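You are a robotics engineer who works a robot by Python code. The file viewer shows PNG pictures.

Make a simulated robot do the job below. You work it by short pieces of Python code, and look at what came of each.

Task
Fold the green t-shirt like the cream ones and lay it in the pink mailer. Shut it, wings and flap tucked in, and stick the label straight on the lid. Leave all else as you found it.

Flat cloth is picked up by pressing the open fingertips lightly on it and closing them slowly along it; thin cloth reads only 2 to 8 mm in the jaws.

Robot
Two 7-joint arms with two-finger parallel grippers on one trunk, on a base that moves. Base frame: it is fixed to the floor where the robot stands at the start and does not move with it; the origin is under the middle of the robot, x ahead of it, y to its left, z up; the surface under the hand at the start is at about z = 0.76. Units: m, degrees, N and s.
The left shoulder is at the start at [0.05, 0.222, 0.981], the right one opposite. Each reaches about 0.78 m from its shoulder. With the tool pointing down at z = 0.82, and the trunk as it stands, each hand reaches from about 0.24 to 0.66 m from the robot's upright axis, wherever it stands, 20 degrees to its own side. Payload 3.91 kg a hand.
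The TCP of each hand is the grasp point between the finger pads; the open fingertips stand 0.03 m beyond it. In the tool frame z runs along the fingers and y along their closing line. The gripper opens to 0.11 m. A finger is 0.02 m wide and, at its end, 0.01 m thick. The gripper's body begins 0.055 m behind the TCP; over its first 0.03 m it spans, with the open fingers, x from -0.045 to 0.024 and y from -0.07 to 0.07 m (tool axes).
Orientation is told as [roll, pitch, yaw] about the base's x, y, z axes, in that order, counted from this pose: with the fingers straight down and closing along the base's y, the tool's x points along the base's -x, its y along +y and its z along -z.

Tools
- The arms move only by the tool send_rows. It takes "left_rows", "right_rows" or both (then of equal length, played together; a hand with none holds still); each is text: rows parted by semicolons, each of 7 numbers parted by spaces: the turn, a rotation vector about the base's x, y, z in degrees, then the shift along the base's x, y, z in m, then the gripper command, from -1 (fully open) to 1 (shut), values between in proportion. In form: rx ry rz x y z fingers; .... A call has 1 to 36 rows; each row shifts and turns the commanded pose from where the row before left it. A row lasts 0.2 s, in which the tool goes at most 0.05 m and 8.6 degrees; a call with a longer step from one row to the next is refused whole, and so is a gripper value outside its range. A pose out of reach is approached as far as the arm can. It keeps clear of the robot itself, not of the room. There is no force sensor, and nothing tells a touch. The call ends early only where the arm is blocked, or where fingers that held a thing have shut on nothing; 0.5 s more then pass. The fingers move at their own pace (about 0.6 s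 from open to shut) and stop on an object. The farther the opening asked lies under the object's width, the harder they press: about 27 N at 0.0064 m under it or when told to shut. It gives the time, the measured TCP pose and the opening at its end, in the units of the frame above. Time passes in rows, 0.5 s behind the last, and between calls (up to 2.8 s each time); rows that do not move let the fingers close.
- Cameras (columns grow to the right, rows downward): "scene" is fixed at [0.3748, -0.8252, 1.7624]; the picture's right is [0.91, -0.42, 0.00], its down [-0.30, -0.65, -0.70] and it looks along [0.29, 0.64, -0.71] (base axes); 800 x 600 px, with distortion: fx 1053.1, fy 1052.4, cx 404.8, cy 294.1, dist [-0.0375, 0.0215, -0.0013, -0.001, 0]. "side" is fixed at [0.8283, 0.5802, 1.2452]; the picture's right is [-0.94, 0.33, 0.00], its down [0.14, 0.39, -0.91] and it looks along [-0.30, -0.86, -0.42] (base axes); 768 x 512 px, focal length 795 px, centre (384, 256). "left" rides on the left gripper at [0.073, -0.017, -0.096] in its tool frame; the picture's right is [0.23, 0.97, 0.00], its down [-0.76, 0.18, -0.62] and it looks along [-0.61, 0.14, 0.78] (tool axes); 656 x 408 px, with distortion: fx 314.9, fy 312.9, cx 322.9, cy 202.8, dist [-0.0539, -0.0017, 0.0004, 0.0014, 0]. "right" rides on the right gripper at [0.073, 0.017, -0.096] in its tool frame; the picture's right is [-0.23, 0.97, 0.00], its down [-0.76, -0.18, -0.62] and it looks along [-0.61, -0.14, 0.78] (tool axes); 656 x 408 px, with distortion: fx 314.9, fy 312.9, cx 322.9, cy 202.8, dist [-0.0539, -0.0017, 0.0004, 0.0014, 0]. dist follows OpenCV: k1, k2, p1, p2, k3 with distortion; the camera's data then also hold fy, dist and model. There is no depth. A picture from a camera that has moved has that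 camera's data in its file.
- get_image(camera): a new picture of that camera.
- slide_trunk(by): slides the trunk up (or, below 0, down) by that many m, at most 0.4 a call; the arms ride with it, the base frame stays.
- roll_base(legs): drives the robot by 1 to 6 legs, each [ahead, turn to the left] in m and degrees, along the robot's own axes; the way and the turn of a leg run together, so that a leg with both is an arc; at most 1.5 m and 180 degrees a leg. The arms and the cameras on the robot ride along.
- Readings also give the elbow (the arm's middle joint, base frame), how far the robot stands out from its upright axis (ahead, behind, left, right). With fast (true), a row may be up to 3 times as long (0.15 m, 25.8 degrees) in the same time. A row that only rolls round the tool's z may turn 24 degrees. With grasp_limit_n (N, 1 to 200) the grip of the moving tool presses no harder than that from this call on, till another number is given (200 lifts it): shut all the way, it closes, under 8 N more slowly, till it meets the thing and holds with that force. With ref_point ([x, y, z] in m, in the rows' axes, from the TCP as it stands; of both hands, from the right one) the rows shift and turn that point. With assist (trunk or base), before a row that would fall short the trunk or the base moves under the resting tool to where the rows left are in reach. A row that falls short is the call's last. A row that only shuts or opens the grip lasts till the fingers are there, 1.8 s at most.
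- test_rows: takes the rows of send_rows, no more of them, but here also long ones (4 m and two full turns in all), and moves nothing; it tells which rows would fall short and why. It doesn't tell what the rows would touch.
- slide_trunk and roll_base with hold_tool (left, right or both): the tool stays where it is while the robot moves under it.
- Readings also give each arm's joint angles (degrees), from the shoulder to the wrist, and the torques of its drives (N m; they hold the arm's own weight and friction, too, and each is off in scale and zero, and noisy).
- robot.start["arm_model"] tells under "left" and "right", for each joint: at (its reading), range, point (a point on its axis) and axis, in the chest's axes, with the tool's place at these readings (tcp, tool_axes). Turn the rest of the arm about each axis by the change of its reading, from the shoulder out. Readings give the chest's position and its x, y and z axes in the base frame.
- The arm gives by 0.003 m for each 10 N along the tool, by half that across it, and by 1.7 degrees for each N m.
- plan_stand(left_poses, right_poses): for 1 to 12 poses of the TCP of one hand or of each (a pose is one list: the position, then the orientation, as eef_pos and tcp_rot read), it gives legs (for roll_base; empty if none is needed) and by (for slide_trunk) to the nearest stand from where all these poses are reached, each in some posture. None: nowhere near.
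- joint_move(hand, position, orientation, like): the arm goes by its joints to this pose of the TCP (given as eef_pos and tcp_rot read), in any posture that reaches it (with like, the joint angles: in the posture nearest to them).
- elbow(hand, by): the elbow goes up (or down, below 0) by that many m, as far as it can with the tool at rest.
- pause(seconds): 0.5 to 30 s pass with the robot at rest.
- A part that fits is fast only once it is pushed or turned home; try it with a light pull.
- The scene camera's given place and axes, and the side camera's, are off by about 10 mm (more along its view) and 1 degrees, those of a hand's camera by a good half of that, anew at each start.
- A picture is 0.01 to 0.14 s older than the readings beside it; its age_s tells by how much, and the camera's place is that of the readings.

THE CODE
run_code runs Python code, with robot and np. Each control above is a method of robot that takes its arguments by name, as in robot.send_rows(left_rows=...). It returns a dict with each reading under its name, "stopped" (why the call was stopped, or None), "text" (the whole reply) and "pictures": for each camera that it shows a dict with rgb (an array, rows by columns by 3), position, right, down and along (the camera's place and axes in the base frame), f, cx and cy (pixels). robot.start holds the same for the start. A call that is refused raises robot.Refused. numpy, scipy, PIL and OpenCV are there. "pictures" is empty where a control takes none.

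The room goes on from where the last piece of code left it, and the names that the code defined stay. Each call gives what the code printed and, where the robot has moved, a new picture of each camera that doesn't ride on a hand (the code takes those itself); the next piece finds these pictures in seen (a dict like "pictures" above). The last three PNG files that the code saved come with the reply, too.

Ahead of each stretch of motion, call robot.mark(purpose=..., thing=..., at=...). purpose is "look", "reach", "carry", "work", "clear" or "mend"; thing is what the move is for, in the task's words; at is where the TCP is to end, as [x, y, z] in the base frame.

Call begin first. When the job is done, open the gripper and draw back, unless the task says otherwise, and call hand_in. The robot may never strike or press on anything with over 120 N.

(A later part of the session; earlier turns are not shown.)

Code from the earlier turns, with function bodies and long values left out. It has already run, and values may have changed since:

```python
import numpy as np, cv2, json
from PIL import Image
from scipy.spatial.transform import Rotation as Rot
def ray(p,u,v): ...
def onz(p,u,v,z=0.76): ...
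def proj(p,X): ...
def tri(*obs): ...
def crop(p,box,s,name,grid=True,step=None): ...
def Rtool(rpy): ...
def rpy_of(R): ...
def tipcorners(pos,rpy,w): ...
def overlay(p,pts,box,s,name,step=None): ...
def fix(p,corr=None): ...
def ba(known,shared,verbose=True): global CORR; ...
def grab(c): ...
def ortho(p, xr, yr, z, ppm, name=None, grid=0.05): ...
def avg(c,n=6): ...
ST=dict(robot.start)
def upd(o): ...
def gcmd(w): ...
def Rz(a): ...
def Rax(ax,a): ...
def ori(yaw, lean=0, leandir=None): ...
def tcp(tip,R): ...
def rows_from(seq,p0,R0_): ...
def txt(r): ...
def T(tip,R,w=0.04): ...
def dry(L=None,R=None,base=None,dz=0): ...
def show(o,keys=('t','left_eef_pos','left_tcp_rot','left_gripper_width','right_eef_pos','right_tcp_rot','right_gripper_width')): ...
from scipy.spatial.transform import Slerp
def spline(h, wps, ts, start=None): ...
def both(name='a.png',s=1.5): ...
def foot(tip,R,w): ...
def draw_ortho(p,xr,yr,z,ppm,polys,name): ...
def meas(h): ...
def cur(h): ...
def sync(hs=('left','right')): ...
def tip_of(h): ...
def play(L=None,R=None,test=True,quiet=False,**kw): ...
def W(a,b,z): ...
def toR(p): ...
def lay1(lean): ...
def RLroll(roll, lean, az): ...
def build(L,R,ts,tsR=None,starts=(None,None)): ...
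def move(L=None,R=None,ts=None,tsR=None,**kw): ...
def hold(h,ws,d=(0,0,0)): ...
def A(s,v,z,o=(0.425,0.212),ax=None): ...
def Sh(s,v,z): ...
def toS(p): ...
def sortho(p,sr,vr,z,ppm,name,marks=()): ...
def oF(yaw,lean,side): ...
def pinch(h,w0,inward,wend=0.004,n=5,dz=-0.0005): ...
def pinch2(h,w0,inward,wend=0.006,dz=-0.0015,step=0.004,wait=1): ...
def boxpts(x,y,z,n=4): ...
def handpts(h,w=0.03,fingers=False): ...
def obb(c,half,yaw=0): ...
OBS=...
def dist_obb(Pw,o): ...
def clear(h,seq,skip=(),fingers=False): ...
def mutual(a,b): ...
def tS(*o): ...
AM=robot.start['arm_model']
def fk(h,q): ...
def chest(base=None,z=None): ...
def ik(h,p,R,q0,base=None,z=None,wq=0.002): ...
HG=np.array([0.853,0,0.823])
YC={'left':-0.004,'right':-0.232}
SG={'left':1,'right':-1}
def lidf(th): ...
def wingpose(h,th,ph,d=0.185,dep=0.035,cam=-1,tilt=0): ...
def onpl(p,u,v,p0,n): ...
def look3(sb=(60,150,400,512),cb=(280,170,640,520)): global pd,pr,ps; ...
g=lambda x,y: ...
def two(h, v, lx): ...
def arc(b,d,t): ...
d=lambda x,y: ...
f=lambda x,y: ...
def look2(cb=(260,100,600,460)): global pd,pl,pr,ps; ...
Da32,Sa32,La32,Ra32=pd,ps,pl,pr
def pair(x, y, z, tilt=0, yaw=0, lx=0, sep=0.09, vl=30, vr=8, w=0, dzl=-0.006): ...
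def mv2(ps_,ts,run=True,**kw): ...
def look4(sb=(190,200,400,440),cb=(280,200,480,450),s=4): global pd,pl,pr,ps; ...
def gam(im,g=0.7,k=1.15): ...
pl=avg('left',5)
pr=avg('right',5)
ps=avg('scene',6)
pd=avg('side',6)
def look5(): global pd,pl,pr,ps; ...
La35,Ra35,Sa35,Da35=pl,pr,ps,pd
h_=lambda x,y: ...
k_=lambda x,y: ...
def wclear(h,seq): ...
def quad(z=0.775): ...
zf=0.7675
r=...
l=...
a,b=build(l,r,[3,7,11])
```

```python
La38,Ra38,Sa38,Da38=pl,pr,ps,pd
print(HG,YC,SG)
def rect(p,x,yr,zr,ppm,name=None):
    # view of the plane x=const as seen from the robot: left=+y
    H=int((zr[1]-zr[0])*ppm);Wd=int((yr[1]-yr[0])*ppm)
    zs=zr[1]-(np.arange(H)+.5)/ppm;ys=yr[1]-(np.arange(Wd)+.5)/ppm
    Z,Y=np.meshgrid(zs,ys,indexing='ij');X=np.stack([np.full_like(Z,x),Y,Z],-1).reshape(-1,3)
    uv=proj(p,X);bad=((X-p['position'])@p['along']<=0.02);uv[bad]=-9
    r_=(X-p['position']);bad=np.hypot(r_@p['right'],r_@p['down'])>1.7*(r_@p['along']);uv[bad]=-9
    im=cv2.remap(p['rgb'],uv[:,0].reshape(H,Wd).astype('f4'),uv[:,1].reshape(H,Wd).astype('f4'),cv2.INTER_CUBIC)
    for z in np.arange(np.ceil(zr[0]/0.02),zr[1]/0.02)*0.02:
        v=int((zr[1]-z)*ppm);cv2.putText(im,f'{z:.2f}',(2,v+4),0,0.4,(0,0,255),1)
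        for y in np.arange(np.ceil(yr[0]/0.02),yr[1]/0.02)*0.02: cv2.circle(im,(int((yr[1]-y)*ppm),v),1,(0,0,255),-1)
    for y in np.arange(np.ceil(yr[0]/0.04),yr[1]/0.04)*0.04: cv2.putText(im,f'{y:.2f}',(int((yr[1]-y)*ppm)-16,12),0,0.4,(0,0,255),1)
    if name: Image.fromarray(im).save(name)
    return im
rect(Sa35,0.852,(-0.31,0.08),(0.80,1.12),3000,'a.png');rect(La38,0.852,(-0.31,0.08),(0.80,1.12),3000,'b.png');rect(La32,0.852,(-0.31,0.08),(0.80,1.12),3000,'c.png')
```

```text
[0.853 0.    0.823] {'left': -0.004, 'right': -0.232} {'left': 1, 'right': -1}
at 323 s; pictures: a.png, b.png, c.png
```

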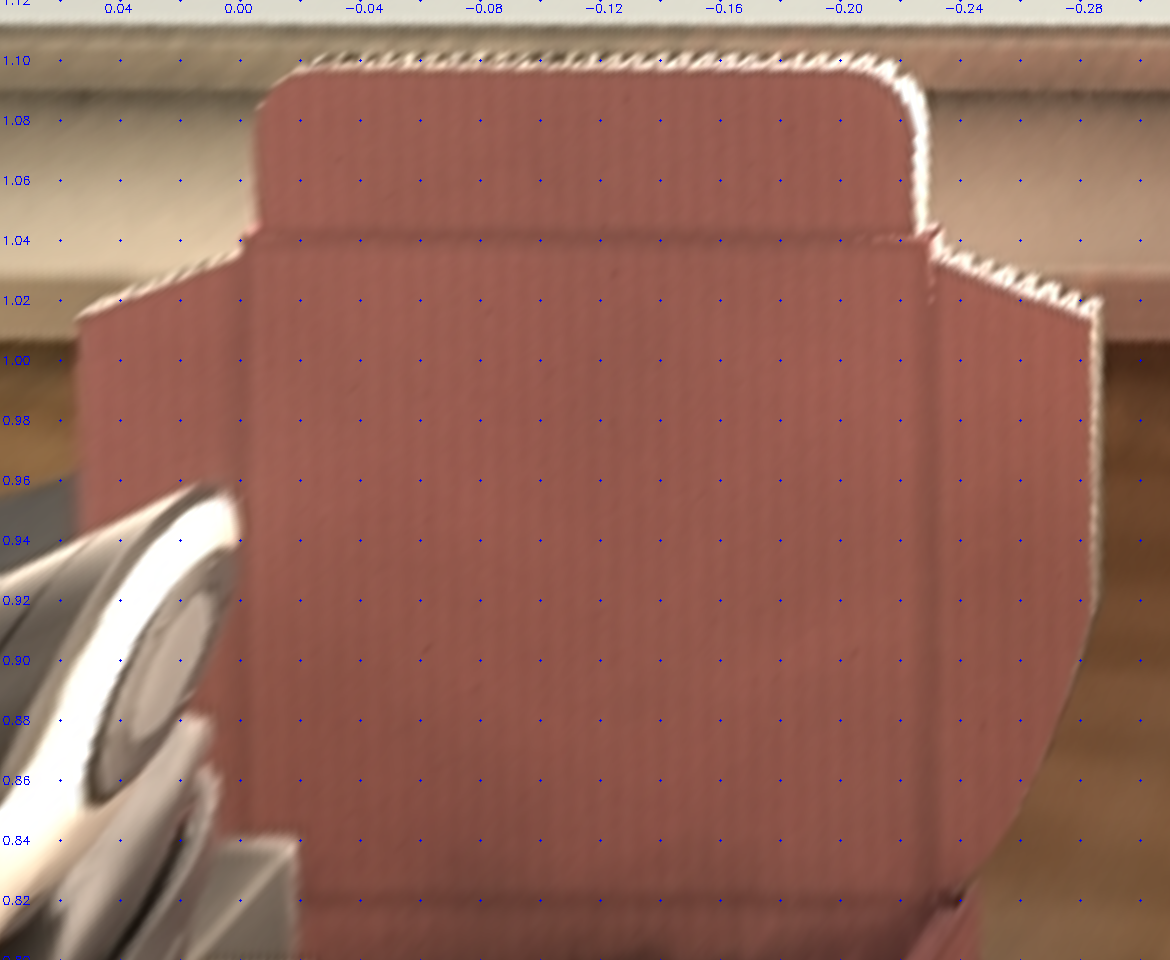

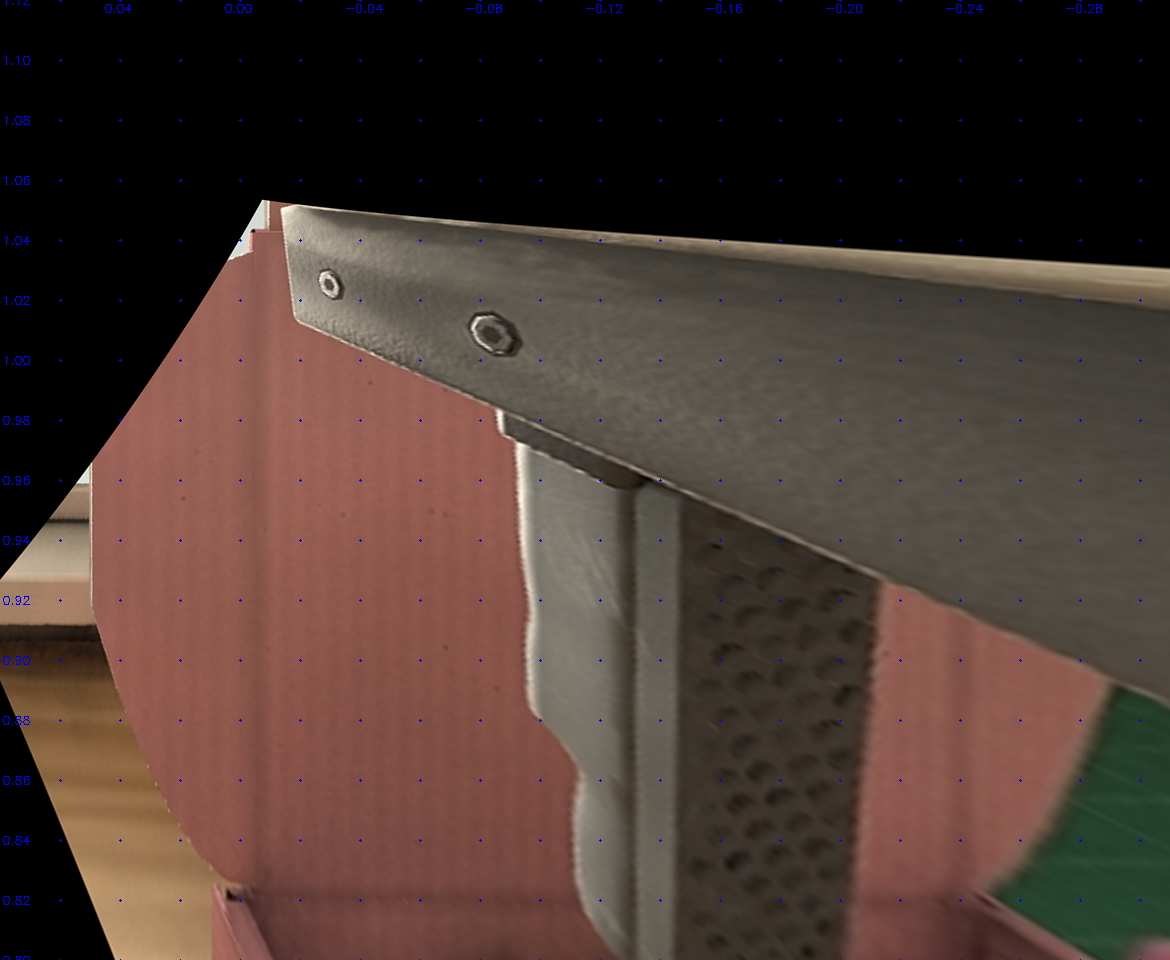

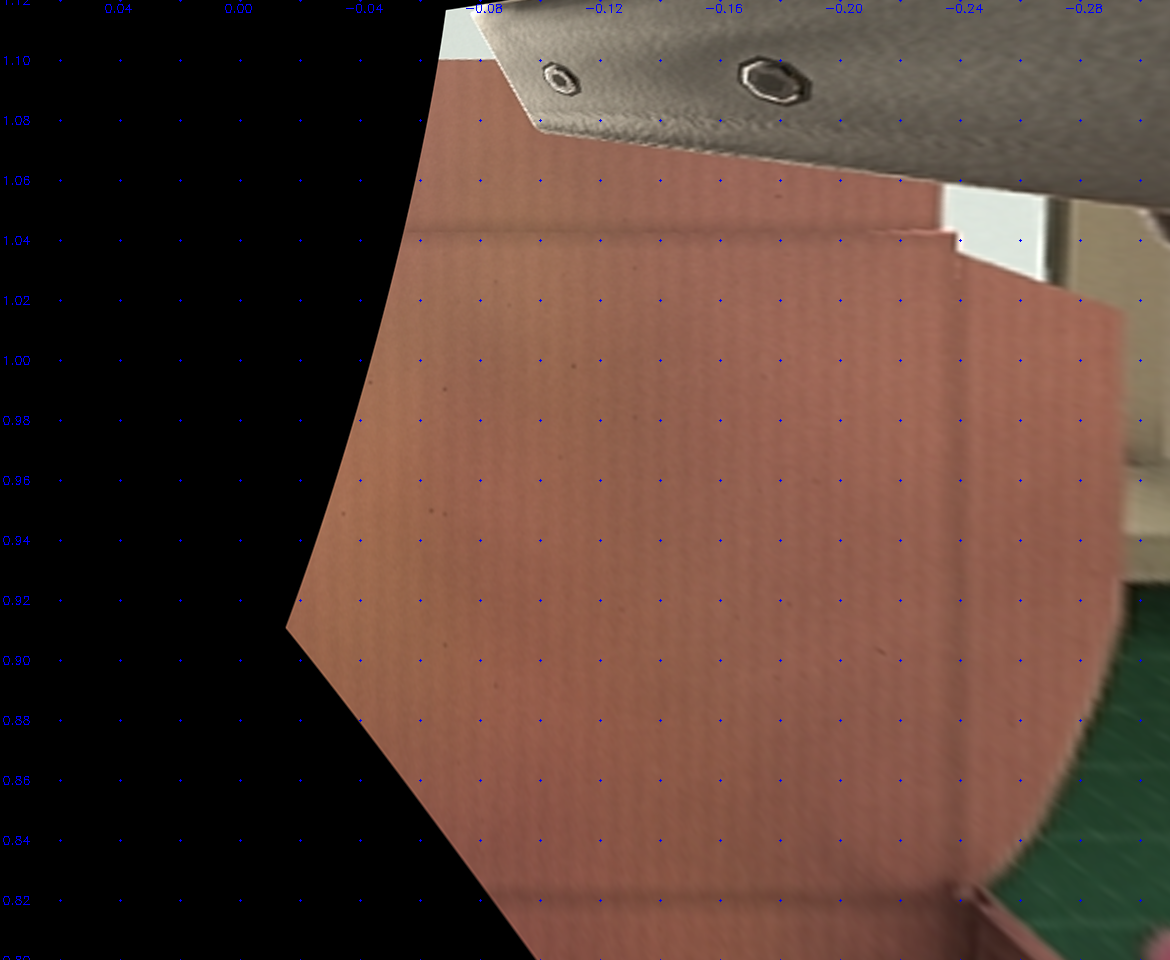

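```python
import inspect
print(OBS, HG, YC, SG)
look4()
```

```text
{'table': (array([0.68, 0.  , 0.71]), array([0.325 , 1.5   , 0.0505]), array([[1., 0., 0.],
       [0., 1., 0.],
       [0., 0., 1.]])), 'printer': (array([0.885, 0.197, 0.797]), array([0.066, 0.059, 0.038]), array([[ 0.9724, -0.2334,  0.    ],
       [ 0.2334,  0.9724,  0.    ],
       [ 0.    ,  0.    ,  1.    ]])), 'label': (array([0.848, 0.188, 0.835]), array([0.06 , 0.04 , 0.002]), array([[ 0.9724, -0.2334,  0.    ],
       [ 0.2334,  0.9724,  0.    ],
       [ 0.    ,  0.    ,  1.    ]])), 'box': (array([ 0.74 , -0.117,  0.792]), array([0.114, 0.127, 0.032]), array([[1., 0., 0.],
       [0., 1., 0.],
       [0., 0., 1.]])), 'lid': (array([ 0.854, -0.117,  0.96 ]), array([0.003, 0.178, 0.137]), array([[1., 0., 0.],
       [0., 1., 0.],
       [0., 0., 1.]])), 'stack': (array([ 0.483, -0.102,  0.778]), array([0.075, 0.092, 0.02 ]), array([[ 0.9563,  0.2924,  0.    ],
       [-0.2924,  0.9563, -0.    ],
       [-0.    ,  0.    ,  1.    ]]))} [0.853 0.    0.823] {'left': -0.004, 'right': -0.232} {'left': 1, 'right': -1}
at 323 s; pictures: a.png, b.png, c.png
```

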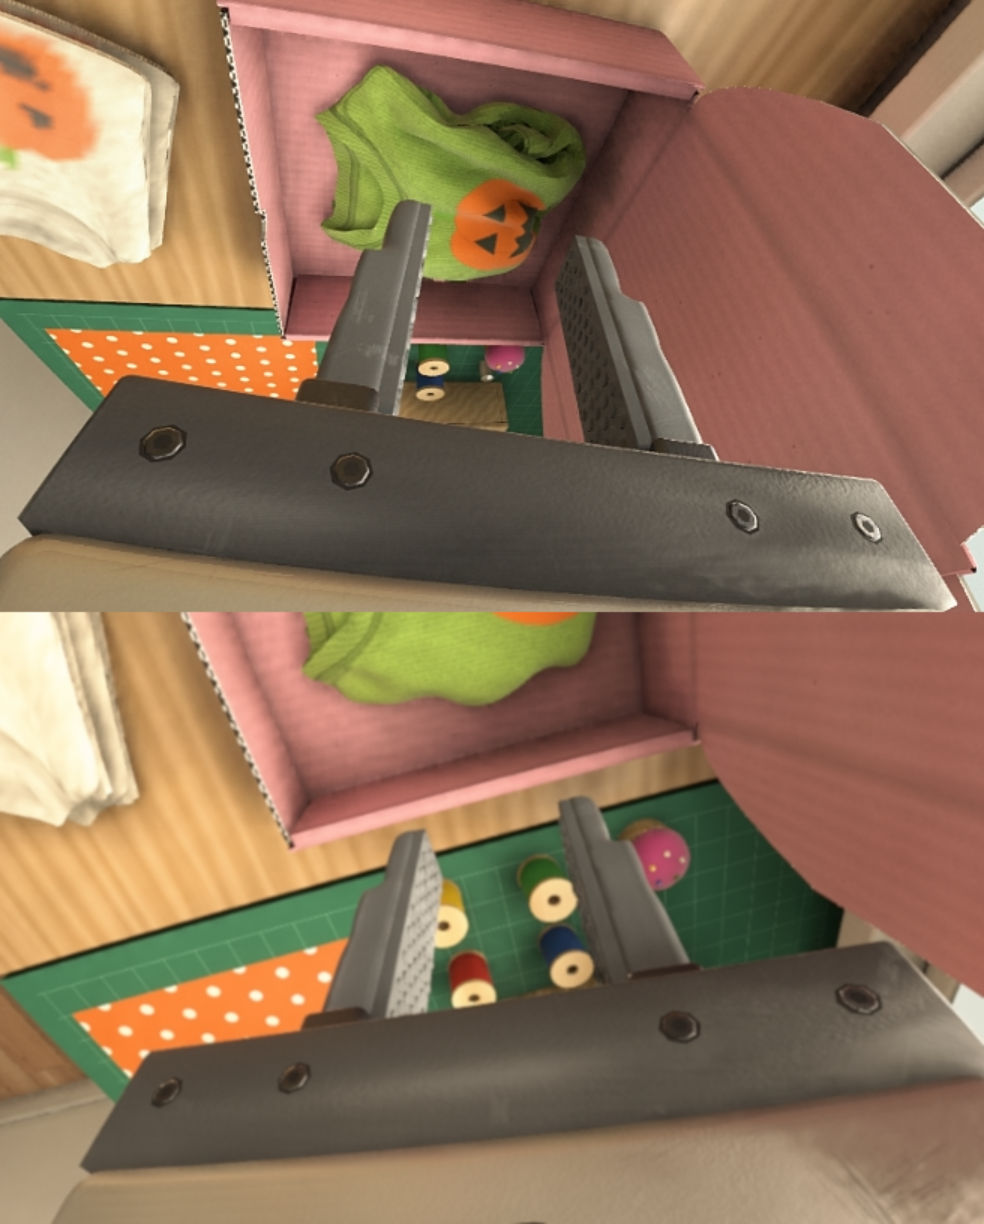

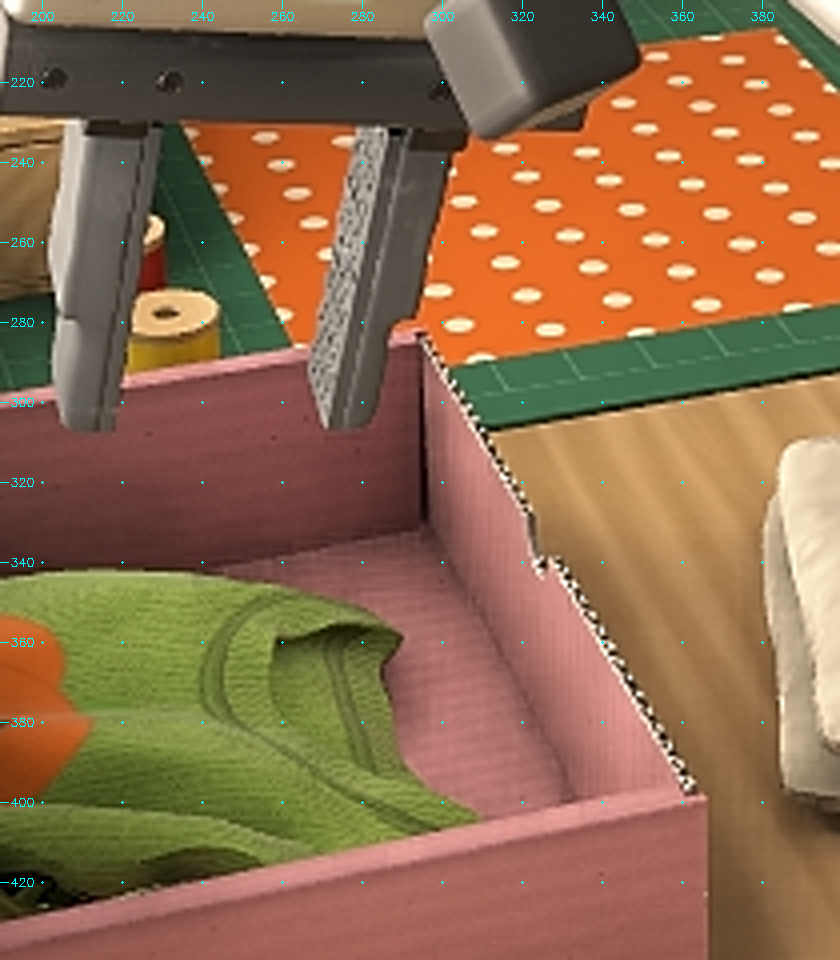

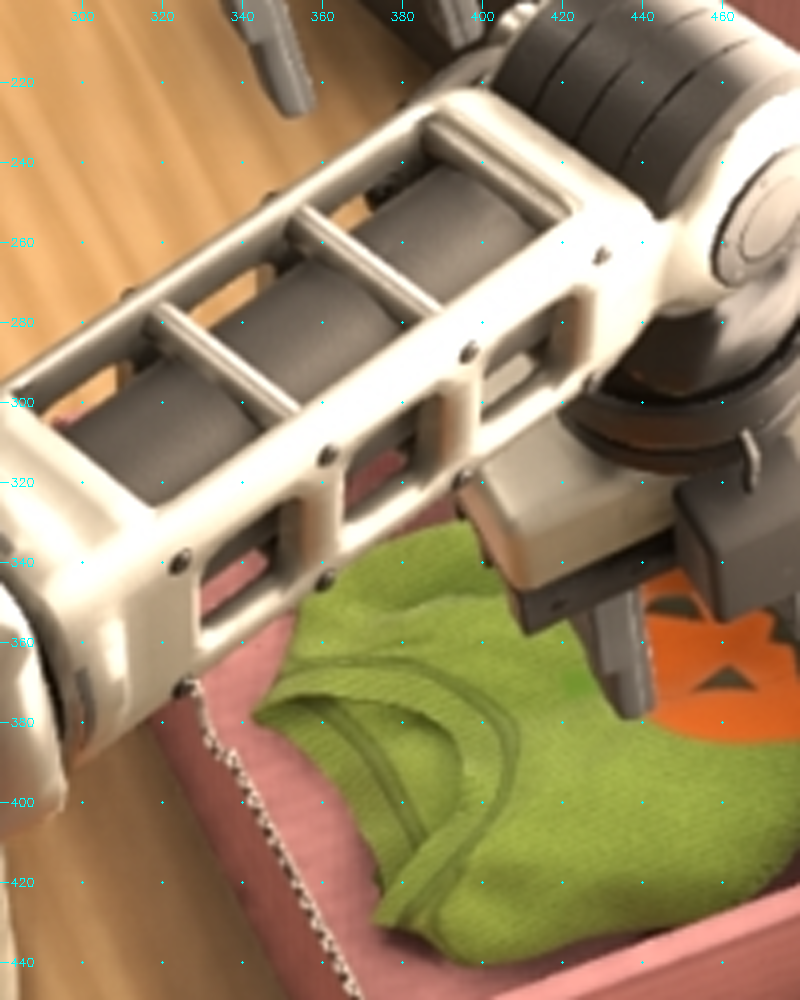

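```python
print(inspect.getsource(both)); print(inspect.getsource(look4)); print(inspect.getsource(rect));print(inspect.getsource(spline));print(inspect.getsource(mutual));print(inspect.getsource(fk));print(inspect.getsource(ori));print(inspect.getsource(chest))
from PIL import Image
Image.fromarray(avg('scene',3)['rgb']).resize((1400,1050),Image.LANCZOS).save('a.png')
Image.fromarray(avg('side',3)['rgb']).resize((1344,896),Image.LANCZOS).save('b.png')
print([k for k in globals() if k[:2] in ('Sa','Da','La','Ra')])
```

```text
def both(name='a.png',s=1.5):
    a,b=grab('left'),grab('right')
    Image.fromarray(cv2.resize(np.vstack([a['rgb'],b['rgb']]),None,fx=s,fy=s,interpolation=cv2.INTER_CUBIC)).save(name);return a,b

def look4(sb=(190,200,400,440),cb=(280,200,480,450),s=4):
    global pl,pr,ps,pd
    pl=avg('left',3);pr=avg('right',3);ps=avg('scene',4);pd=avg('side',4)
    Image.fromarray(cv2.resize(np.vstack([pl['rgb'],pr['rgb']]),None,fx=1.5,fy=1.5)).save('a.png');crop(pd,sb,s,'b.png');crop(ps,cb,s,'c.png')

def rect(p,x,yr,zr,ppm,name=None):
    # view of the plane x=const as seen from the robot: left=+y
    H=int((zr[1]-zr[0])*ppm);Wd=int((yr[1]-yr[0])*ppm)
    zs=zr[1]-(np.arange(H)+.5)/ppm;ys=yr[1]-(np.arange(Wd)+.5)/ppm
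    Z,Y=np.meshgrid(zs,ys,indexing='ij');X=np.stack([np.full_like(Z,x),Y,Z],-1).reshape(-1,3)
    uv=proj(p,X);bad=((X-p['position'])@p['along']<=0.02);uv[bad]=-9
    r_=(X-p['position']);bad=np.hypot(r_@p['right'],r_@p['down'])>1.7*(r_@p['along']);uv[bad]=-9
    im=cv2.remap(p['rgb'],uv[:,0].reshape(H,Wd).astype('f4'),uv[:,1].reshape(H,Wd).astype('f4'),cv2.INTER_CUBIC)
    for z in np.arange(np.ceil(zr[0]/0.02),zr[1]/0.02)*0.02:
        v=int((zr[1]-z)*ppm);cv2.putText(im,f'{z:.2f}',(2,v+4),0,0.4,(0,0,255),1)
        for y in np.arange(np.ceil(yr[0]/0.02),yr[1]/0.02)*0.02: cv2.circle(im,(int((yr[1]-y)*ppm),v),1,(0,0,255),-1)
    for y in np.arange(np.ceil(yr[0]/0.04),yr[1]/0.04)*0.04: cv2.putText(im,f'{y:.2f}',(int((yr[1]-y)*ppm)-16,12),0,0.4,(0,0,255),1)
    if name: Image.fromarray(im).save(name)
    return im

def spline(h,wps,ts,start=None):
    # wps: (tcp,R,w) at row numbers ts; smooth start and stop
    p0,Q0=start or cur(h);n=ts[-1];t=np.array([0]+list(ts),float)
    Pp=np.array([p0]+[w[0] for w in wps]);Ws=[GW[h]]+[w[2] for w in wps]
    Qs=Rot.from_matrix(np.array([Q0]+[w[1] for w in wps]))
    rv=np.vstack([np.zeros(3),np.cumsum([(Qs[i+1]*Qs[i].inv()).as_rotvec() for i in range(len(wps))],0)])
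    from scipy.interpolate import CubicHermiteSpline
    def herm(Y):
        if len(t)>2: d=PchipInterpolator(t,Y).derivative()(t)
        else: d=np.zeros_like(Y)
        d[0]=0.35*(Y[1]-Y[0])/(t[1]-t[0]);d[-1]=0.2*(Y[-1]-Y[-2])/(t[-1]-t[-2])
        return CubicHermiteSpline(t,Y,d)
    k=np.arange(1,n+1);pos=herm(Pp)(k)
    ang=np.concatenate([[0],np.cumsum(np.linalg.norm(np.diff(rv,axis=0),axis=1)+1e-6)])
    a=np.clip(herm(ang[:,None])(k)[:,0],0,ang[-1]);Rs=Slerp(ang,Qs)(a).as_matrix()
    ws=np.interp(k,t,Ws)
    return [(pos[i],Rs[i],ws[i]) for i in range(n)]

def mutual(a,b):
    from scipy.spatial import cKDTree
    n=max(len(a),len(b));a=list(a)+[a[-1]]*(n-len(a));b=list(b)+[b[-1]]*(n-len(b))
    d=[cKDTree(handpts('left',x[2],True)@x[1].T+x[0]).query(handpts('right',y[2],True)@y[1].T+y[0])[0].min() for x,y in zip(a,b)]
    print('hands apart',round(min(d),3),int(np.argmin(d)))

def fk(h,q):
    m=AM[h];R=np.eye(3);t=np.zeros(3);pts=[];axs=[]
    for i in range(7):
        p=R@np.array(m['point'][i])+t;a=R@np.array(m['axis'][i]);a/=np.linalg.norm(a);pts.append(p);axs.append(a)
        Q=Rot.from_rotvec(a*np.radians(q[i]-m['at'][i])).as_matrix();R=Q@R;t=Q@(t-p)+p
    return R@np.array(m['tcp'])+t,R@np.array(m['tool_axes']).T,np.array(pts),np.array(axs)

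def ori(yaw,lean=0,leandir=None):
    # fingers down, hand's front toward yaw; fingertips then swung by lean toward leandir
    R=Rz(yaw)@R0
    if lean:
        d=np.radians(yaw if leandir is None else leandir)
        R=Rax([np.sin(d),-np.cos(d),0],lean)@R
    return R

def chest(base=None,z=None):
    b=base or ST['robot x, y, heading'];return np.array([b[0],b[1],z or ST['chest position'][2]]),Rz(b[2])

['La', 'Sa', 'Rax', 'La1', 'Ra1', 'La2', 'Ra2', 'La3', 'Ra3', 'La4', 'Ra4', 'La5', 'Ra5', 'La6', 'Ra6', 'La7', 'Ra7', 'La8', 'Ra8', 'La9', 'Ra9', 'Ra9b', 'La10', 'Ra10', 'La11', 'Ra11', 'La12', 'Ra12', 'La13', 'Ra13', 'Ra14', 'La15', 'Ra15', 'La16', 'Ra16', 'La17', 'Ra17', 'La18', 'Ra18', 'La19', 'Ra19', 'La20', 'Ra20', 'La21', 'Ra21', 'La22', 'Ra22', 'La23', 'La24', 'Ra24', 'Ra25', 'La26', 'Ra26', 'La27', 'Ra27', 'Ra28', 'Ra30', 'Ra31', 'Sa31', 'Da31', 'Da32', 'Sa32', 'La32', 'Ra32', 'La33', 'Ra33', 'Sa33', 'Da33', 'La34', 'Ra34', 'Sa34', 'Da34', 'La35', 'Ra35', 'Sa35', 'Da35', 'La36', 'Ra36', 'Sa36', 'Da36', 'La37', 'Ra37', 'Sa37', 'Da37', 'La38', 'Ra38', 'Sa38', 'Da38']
at 323 s; pictures: a.png, b.png
```

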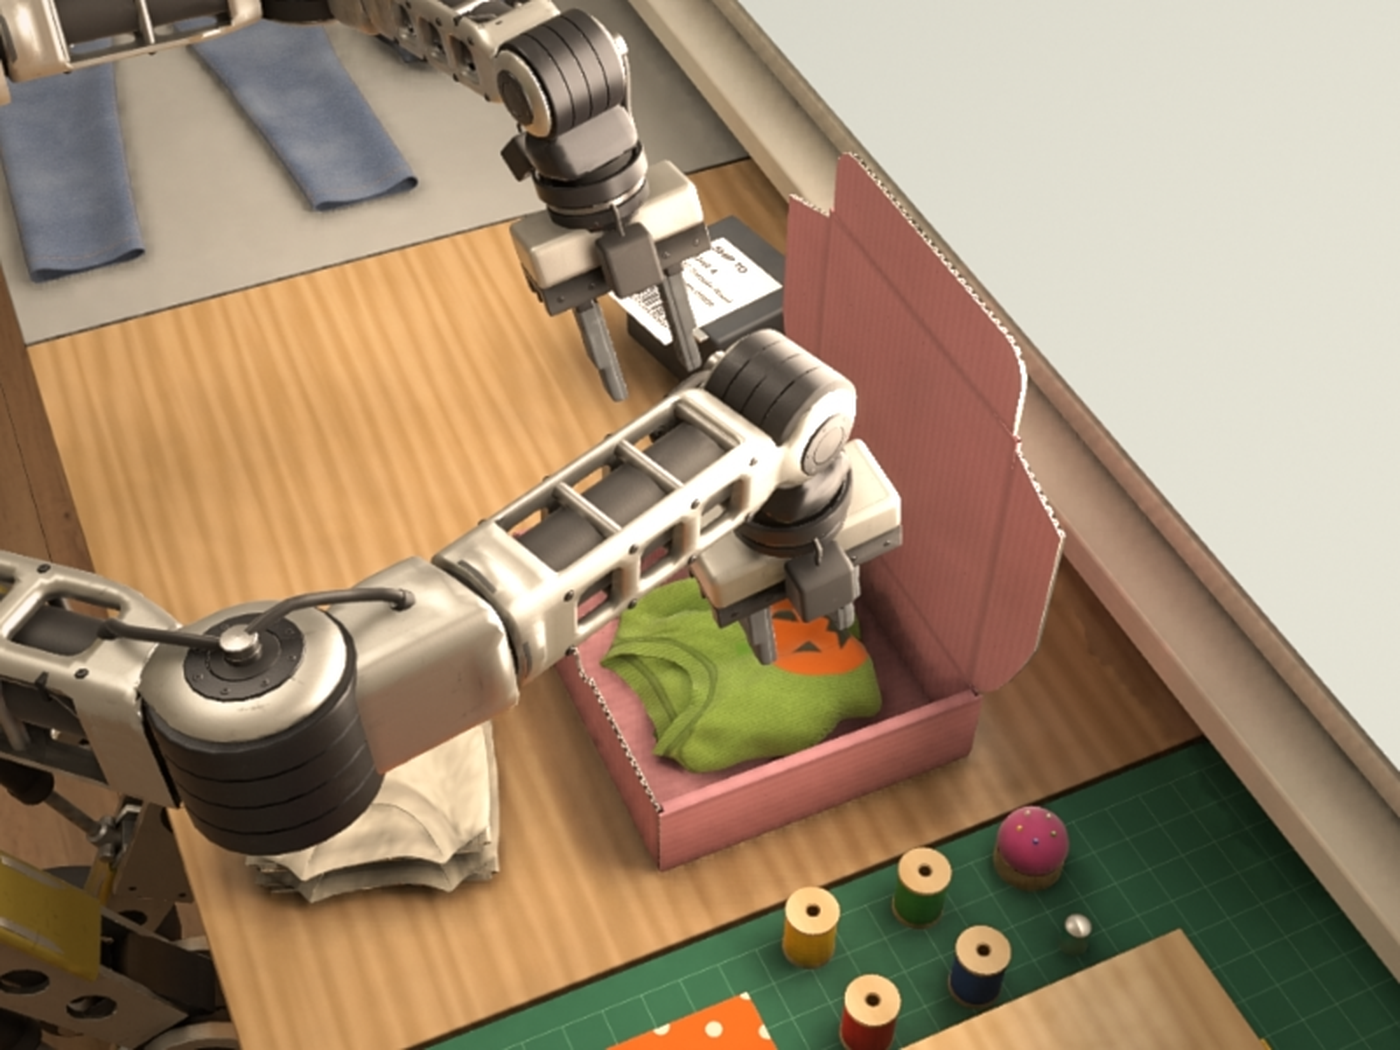

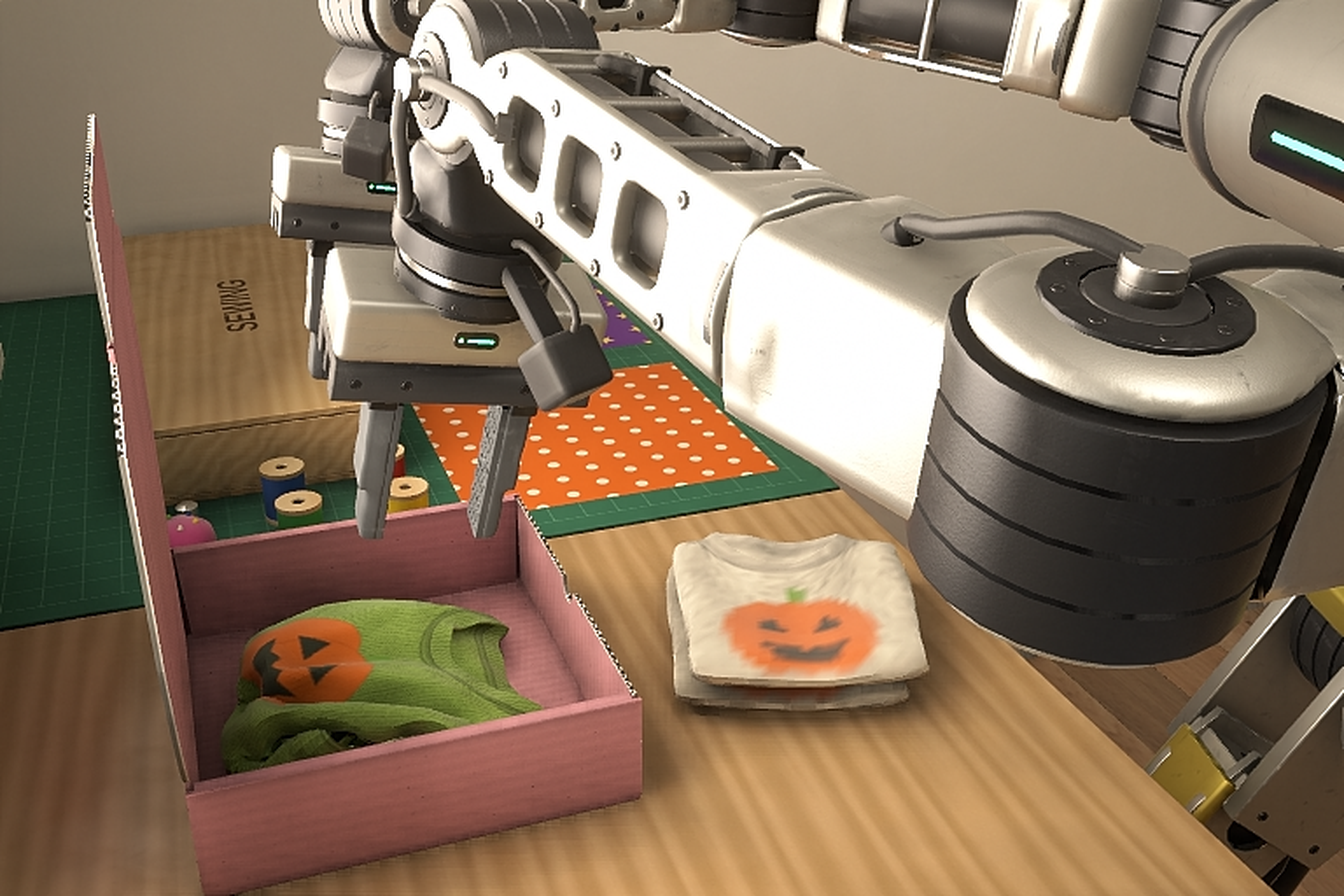

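```python
HG=np.array([0.851,0,0.822]);YC={'left':-0.005,'right':-0.232}
a=rect(avg('scene',4),0.850,(-0.31,0.07),(0.80,1.12),3000,'a.png')
print(ST['robot x, y, heading'], {k:v for k,v in ST.items() if 'stand' in k or 'out' in k})
print(AM['left']['range'],AM['right']['range'])
```

```text
[0.2138, 0.1133, -13.2] {'stands out': [0.62, 0.29, 0.36, 0.46], "left joints allow a turn about the tool's z of": [160.0, -190.0], "right joints allow a turn about the tool's z of": [240.0, -100.0]}
[[-66.0, 170.0], [-23.0, 147.0], [-147.0, 147.0], [2.0, 144.0], [-164.0, 164.0], [-115.0, 115.0], [-172.0, 172.0]] [[-66.0, 170.0], [-23.0, 147.0], [-147.0, 147.0], [2.0, 144.0], [-164.0, 164.0], [-115.0, 115.0], [-172.0, 172.0]]
at 323 s; pictures: a.png
```

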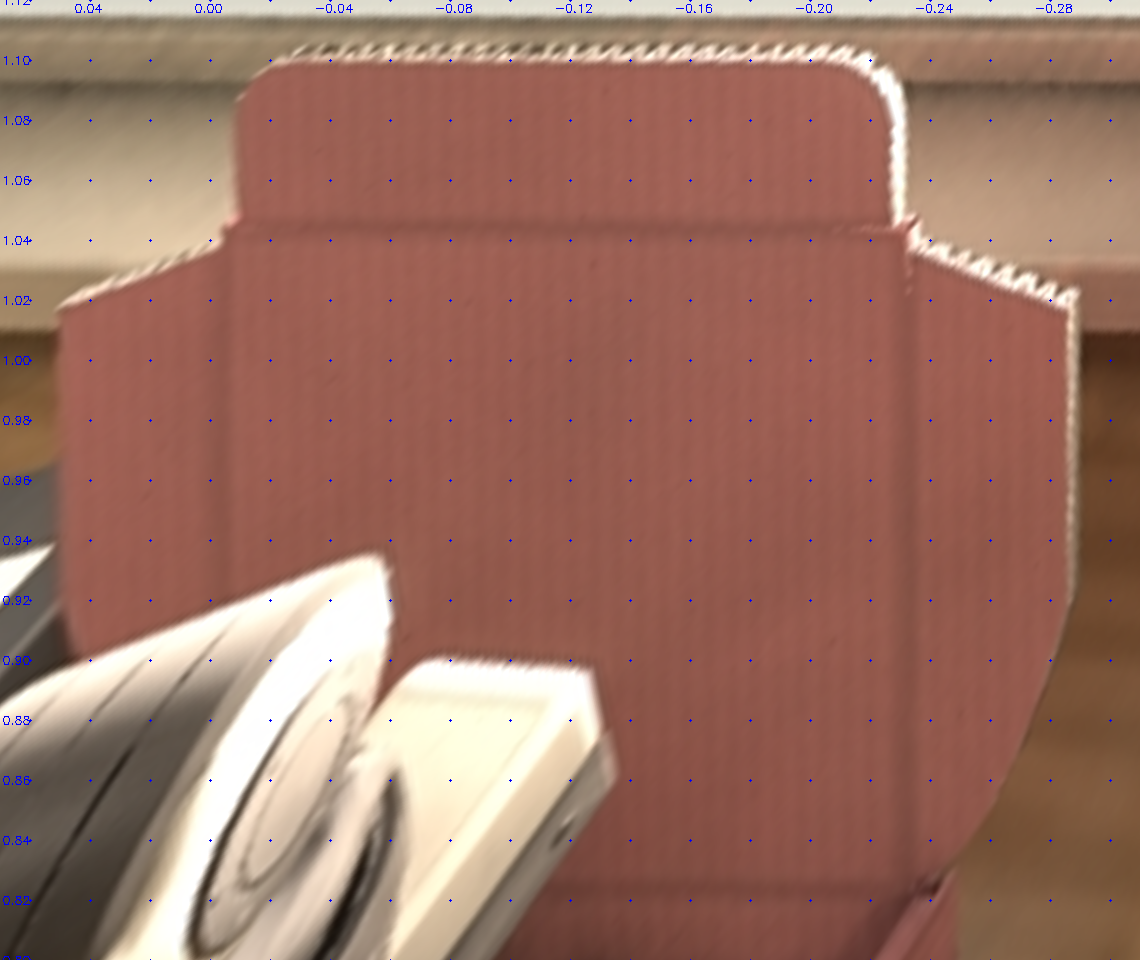

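```python
LL=0.221;FL=0.056
def board(th,pl_=0,pr_=0,ps_=0,st=0.004):
    u,n=lidf(th);Y=np.array([0,1.,0]);out={}
    d,y=np.meshgrid(np.arange(0,LL+1e-6,st),np.linspace(YC['right'],YC['left'],58));out['lid']=HG+d.reshape(-1,1)*u+y.reshape(-1,1)*Y
    od=[0.002,0.018,0.038,0.058,0.078,0.098,0.195,0.215];ow=[0.004,0.018,0.031,0.042,0.049,0.054,0.054,0.0]
    P=np.array([(a,b) for a in np.arange(0.002,0.215,st) for b in np.linspace(0,np.interp(a,od,ow),14)])
    for h,ph in(('left',pl_),('right',pr_)):
        f=np.radians(ph);w=np.cos(f)*SG[h]*Y+np.sin(f)*n;out['w'+h]=HG+YC[h]*Y+P[:,:1]*u+P[:,1:]*w
    f=np.radians(ps_);v=np.cos(f)*u+np.sin(f)*n;F=[]
    for s in np.linspace(0,FL,15):
        r=0.018;e=max(0,s-(FL-r));ins=r-np.sqrt(max(r*r-e*e,0))
        F+=[HG+LL*u+s*v+y*Y for y in np.linspace(-0.227+ins,-0.009-ins,56)]
    out['flap']=np.array(F);return out
def hboxes(h,w):
    sg=-1 if h=='left' else 1
    B={'body':((-0.024,0.024),(-0.07,0.07),(-0.105,-0.055)),'lump':((-0.046,-0.024),(-0.022,0.022),(-0.11,-0.062)),'cam':((0.055,0.097),(sg*0.017-0.022,sg*0.017+0.022),(-0.122,-0.078)),'wrist':((-0.045,0.045),(-0.045,0.045),(-0.225,-0.105))}
    for s,k in((1,'+'),(-1,'-')):
        B['tip'+k]=((-0.01,0.01),tuple(sorted((s*w/2,s*(w/2+0.01)))),(0.01,0.03));B['fin'+k]=((-0.011,0.011),tuple(sorted((s*w/2,s*(w/2+0.016)))),(-0.055,0.01))
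    return B
def hdist(h,pose,pts):
    p,Q,w=pose;L=(pts-p)@Q;r={}
    for k,b in hboxes(h,w).items():
        b=np.array(b);c=b.mean(1);e=(b[:,1]-b[:,0])/2;d=np.abs(L-c)-e
        r[k]=float((np.linalg.norm(np.maximum(d,0),axis=1)+np.minimum(d.max(1),0)).min())
    return r
def bclear(h,seq,states,skip=()):
    best={}
    for i,(s,stt) in enumerate(zip(seq,states)):
        for k,P in board(*stt).items():
            for part,d in hdist(h,s,P).items():
                if (k,part[:3]) in skip: continue
                if k not in best or d<best[k][0]: best[k]=(round(d,4),part,i)
    print(h,best)
def iks(h,seq,q=None,step=1,base=None,z=None,pr=True):
    q=q if q is not None else ST[h+'_joint angles'];out=[]
    for i,(p,Q,w) in enumerate(seq):
        q,e,pts=ik(h,p,Q,q,base,z);out.append((q,e,pts))
        if pr and (i%step==0 or i==len(seq)-1): print(i,np.round(q),round(e,1),'elbow',np.round(pts[3],2))
    return out
for tilt in(30,40,50,60):
    tip,R=wingpose('left',0,0,d=0.182,dep=0.033,cam=1,tilt=tilt);q,e,pts=ik('left',tcp(tip,R),R,ST['left_joint angles']);print(tilt,np.round(q),round(e,1))
    tp=tip-R[:,2]*0.05;q,e,pts=ik('left',tcp(tp,R),R,ST['left_joint angles']);print('   pre',np.round(q),round(e,1))
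Rst=two('right',0,35);q,e,pts=ik('right',tcp(np.array([0.68,-0.239,0.827]),Rst),Rst,ST['right_joint angles']);print(np.round(q),e)
for th in(30,36,45):
    bclear('right',[T(np.array([0.68,-0.239,0.827]),Rst,0)],[(th,0,0,0)])
```

```text
30 [ 93.   9. -67.  32.  95. -87. -53.] 0.0
   pre [ 97.  11. -66.  30.  96. -92. -54.] 0.0
40 [ 88.  16. -62.  41.  99. -82. -53.] 0.0
   pre [ 91.  19. -61.  42. 101. -87. -52.] 0.0
50 [ 82.  20. -56.  47. 103. -77. -55.] 0.0
   pre [ 84.  25. -55.  49. 105. -81. -54.] 0.0
60 [ 75.  22. -50.  50. 107. -73. -59.] 0.0
   pre [ 77.  28. -49.  53. 109. -77. -58.] 0.0
[  82.   59.  -99.  108. -125.   50.  -41.] 0.00034383945225515506
right {'lid': (0.0833, 'body', 0), 'wleft': (0.1796, 'cam', 0), 'wright': (0.0833, 'body', 0), 'flap': (0.0865, 'body', 0)}
right {'lid': (0.0634, 'body', 0), 'wleft': (0.1664, 'cam', 0), 'wright': (0.0635, 'body', 0), 'flap': (0.0631, 'body', 0)}
right {'lid': (0.029, 'body', 0), 'wleft': (0.15, 'cam', 0), 'wright': (0.03, 'body', 0), 'flap': (0.025, 'body', 0)}
at 323 s; pictures: none, as the robot has not moved
```

```python
D0,DEP=0.182,0.033
tipL,RL=wingpose('left',0,0,d=D0,dep=DEP,cam=1,tilt=40);preL=tipL-RL[:,2]*0.045
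Rm=Slerp([0,1],Rot.from_matrix([cur('left')[1],RL]))(0.7).as_matrix()
Lw=[T(np.array([0.785,0.052,1.03]),Rm,0.04),T(preL,RL,0.04)]
stR=np.array([0.68,-0.239,0.84])
Rw=[T(stR,Rst,0.0)]
a,b=build(Lw,Rw,[5,8],[8]);print(len(a),len(b))
bclear('left',a,[(0,0,0,0)]*len(a));bclear('right',b,[(0,0,0,0)]*len(b));clear('left',a,skip=('lid',),fingers=True);clear('right',b,skip=('lid',),fingers=True);mutual(a,b)
iks('right',b,step=2);dry(a,b)
```

```text
8 8
left {'lid': (0.0532, 'tip+', 5), 'wleft': (0.0215, 'tip+', 6), 'wright': (0.2453, 'tip+', 0), 'flap': (0.0571, 'tip+', 5)}
right {'lid': (0.0782, 'body', 0), 'wleft': (0.1776, 'cam', 0), 'wright': (0.0777, 'body', 0), 'flap': (0.0811, 'body', 0)}
left {'table': (0.185, 0), 'printer': (0.175, 0), 'label': (0.17, 0), 'box': (0.121, 0), 'stack': (0.199, 0)}
right {'table': (0.074, 7), 'printer': (0.342, 4), 'label': (0.334, 6), 'box': (0.01, 7), 'stack': (0.084, 7)}
hands apart 0.129 0
0 [ 99.  40. -99.  76. -82.  76. -68.] 0.0 elbow [ 0.4  -0.34  1.14]
2 [  98.   47. -101.   89.  -90.   67.  -61.] 0.0 elbow [ 0.38 -0.36  1.13]
4 [  94.   54. -103.  101. -105.   57.  -51.] 0.0 elbow [ 0.35 -0.38  1.11]
6 [  90.   58. -104.  108. -119.   51.  -42.] 0.0 elbow [ 0.33 -0.39  1.1 ]
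7 [  89.   59. -105.  109. -123.   50.  -40.] 0.0 elbow [ 0.32 -0.39  1.1 ]
every row is in reach
at 323 s; pictures: scene, side
```

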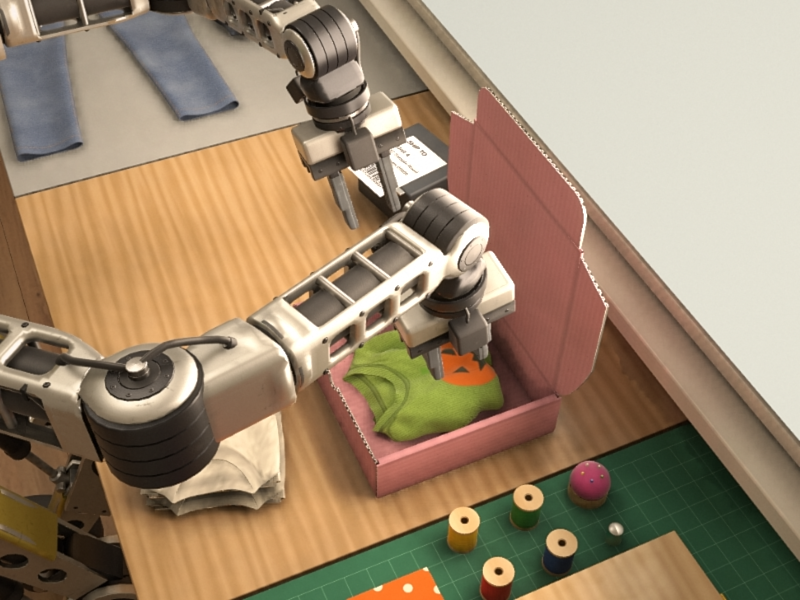

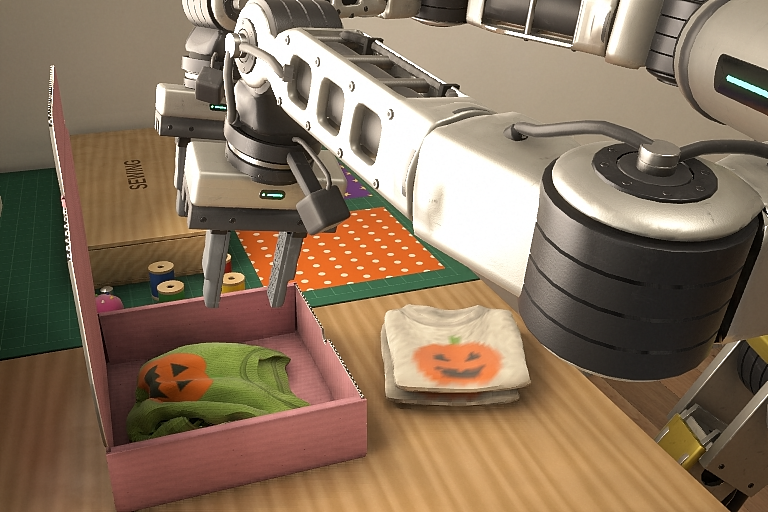

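```python
robot.mark(purpose='reach',thing="pink mailer's left wing",at=[float(x) for x in tcp(tipL,RL)])
o=play(a,b)
pl,pr=both('a.png');La39,Ra39=pl,pr
def wire(p,state,name=None,s=1.5):
    im=cv2.resize(p['rgb'],None,fx=s,fy=s,interpolation=cv2.INTER_CUBIC);th,a_,b_,ps_=state;u,n=lidf(th);Y=np.array([0,1.,0])
    od=[0.002,0.018,0.038,0.058,0.078,0.098,0.195,0.215];ow=[0.004,0.018,0.031,0.042,0.049,0.054,0.054,0.0];C=[]
    C.append([HG+Y*YC['left'],HG+Y*YC['left']+u*LL,HG+Y*YC['right']+u*LL,HG+Y*YC['right']])
    for h,ph in(('left',a_),('right',b_)):
        f=np.radians(ph);w=np.cos(f)*SG[h]*Y+np.sin(f)*n;C.append([HG+YC[h]*Y+d*u+e*w for d,e in zip(od,ow)])
    f=np.radians(ps_);v=np.cos(f)*u+np.sin(f)*n
    C.append([HG+LL*u+s_*v+y*Y for s_,y in((0,-0.009),(0.038,-0.009),(0.051,-0.014),(0.056,-0.027),(0.056,-0.209),(0.051,-0.222),(0.038,-0.227),(0,-0.227))])
    C.append([np.array(x) for x in((0.853,0.010,0.823),(0.627,0.010,0.823),(0.627,-0.243,0.823),(0.853,-0.243,0.823))])
    for c in C:
        for A,B in zip(c[:-1],c[1:]):
            m=max(2,int(np.linalg.norm(B-A)/0.008));X=A+np.linspace(0,1,m)[:,None]*(B-A);r_=X-p['position']
            ok=(r_@p['along']>0.02)&(np.hypot(r_@p['right'],r_@p['down'])<1.5*(r_@p['along']))
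            for uv in proj(p,X)[ok]: cv2.circle(im,(int(round((uv[0]+.5)*s-.5)),int(round((uv[1]+.5)*s-.5))),1,(0,255,255),-1)
    if name: Image.fromarray(im).save(name)
    return im
Image.fromarray(np.vstack([wire(pl,(0,0,0,0)),wire(pr,(0,0,0,0))])).save('a.png')
```

```text
left tip [0.8505 0.0572 1.0392] err mm [-0.6  0.2  0.7] deg [ 0.1 -0.3 -0.1] w 0.0417 q [90.3, 20.2, -60.8, 44.7, 100.6, -85.8, -51.4]
right tip [ 0.6802 -0.2382  0.8402] err mm [0.2 0.7 0.2] deg [0.1 0.  0.1] w 0.0 q [89.2, 58.9, -105.2, 109.0, -122.9, 49.4, -39.5]
t 324.6 stopped None chest z 1.1037
at 325 s; pictures: scene, side, a.png
```

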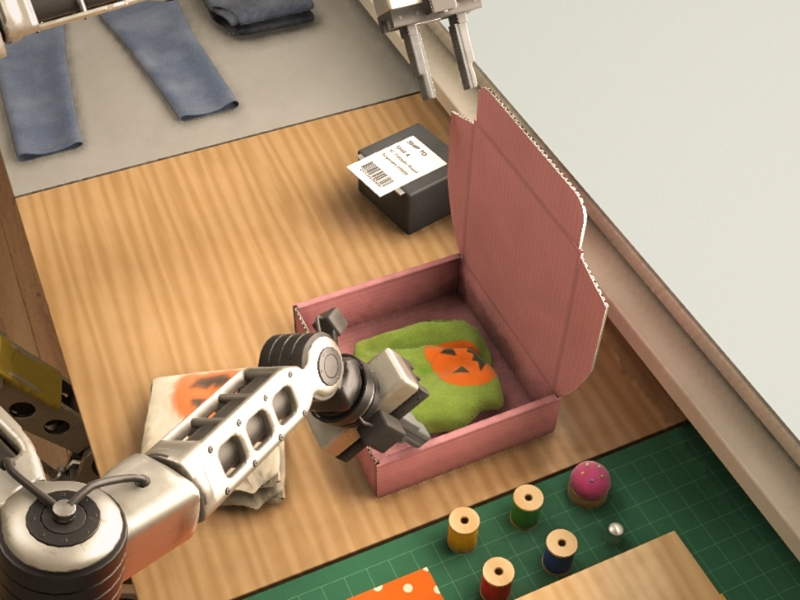

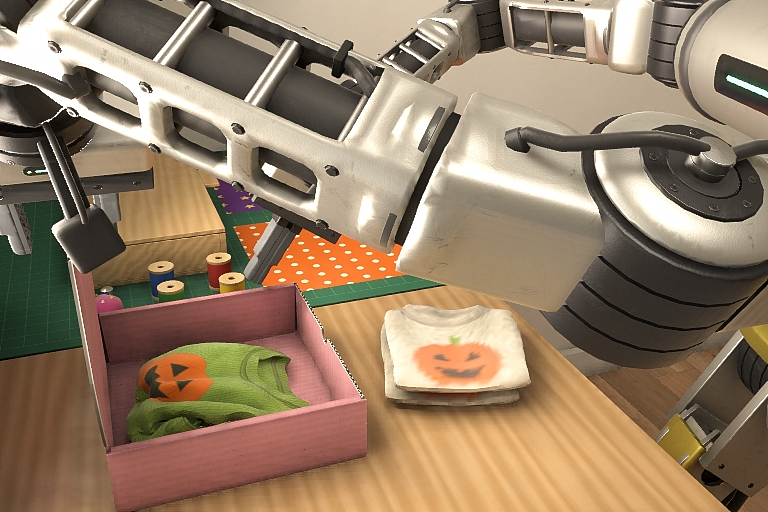

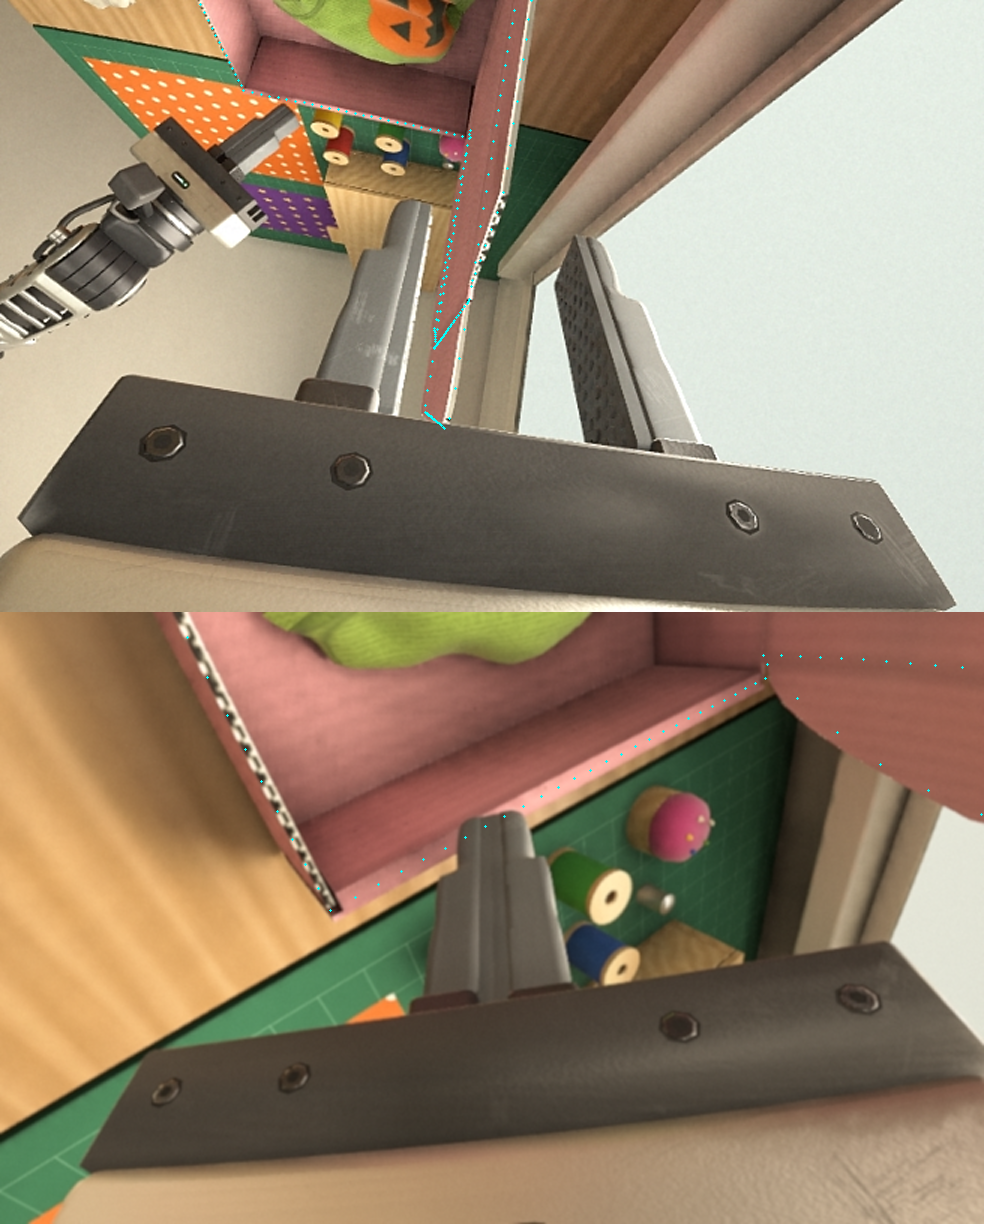

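```python
Sa39=avg('scene',6);La39=avg('left',3)
robot.mark(purpose='reach',thing="pink mailer's left wing and right wall",at=[float(x) for x in tcp(tipL,RL)])
tipL=tipL+[0.0008,0,0]
stR=np.array([0.68,-0.2395,0.8262])
o=move([T(tipL,RL,0.012)],[T(stR,Rst,0.0)],[4],[4])
pl,pr=grab('left'),grab('right')
Image.fromarray(np.vstack([wire(pl,(0,0,0,0)),wire(pr,(0,0,0,0))])).save('a.png')
```

```text
left tip [0.8506 0.0284 1.0049] err mm [-1.3  0.3  0.9] deg [ 0.1 -0.4 -0.1] w 0.0116 q [87.1, 16.7, -61.3, 43.3, 98.7, -81.7, -52.0]
right tip [ 0.6803 -0.2393  0.8305] err mm [0.2 0.1 4.2] deg [ 0.  -0.3  0.2] w 0.0 q [87.7, 58.7, -105.3, 108.3, -124.7, 48.1, -38.8]
t 325.8 stopped None chest z 1.1037
at 326 s; pictures: scene, side, a.png
```

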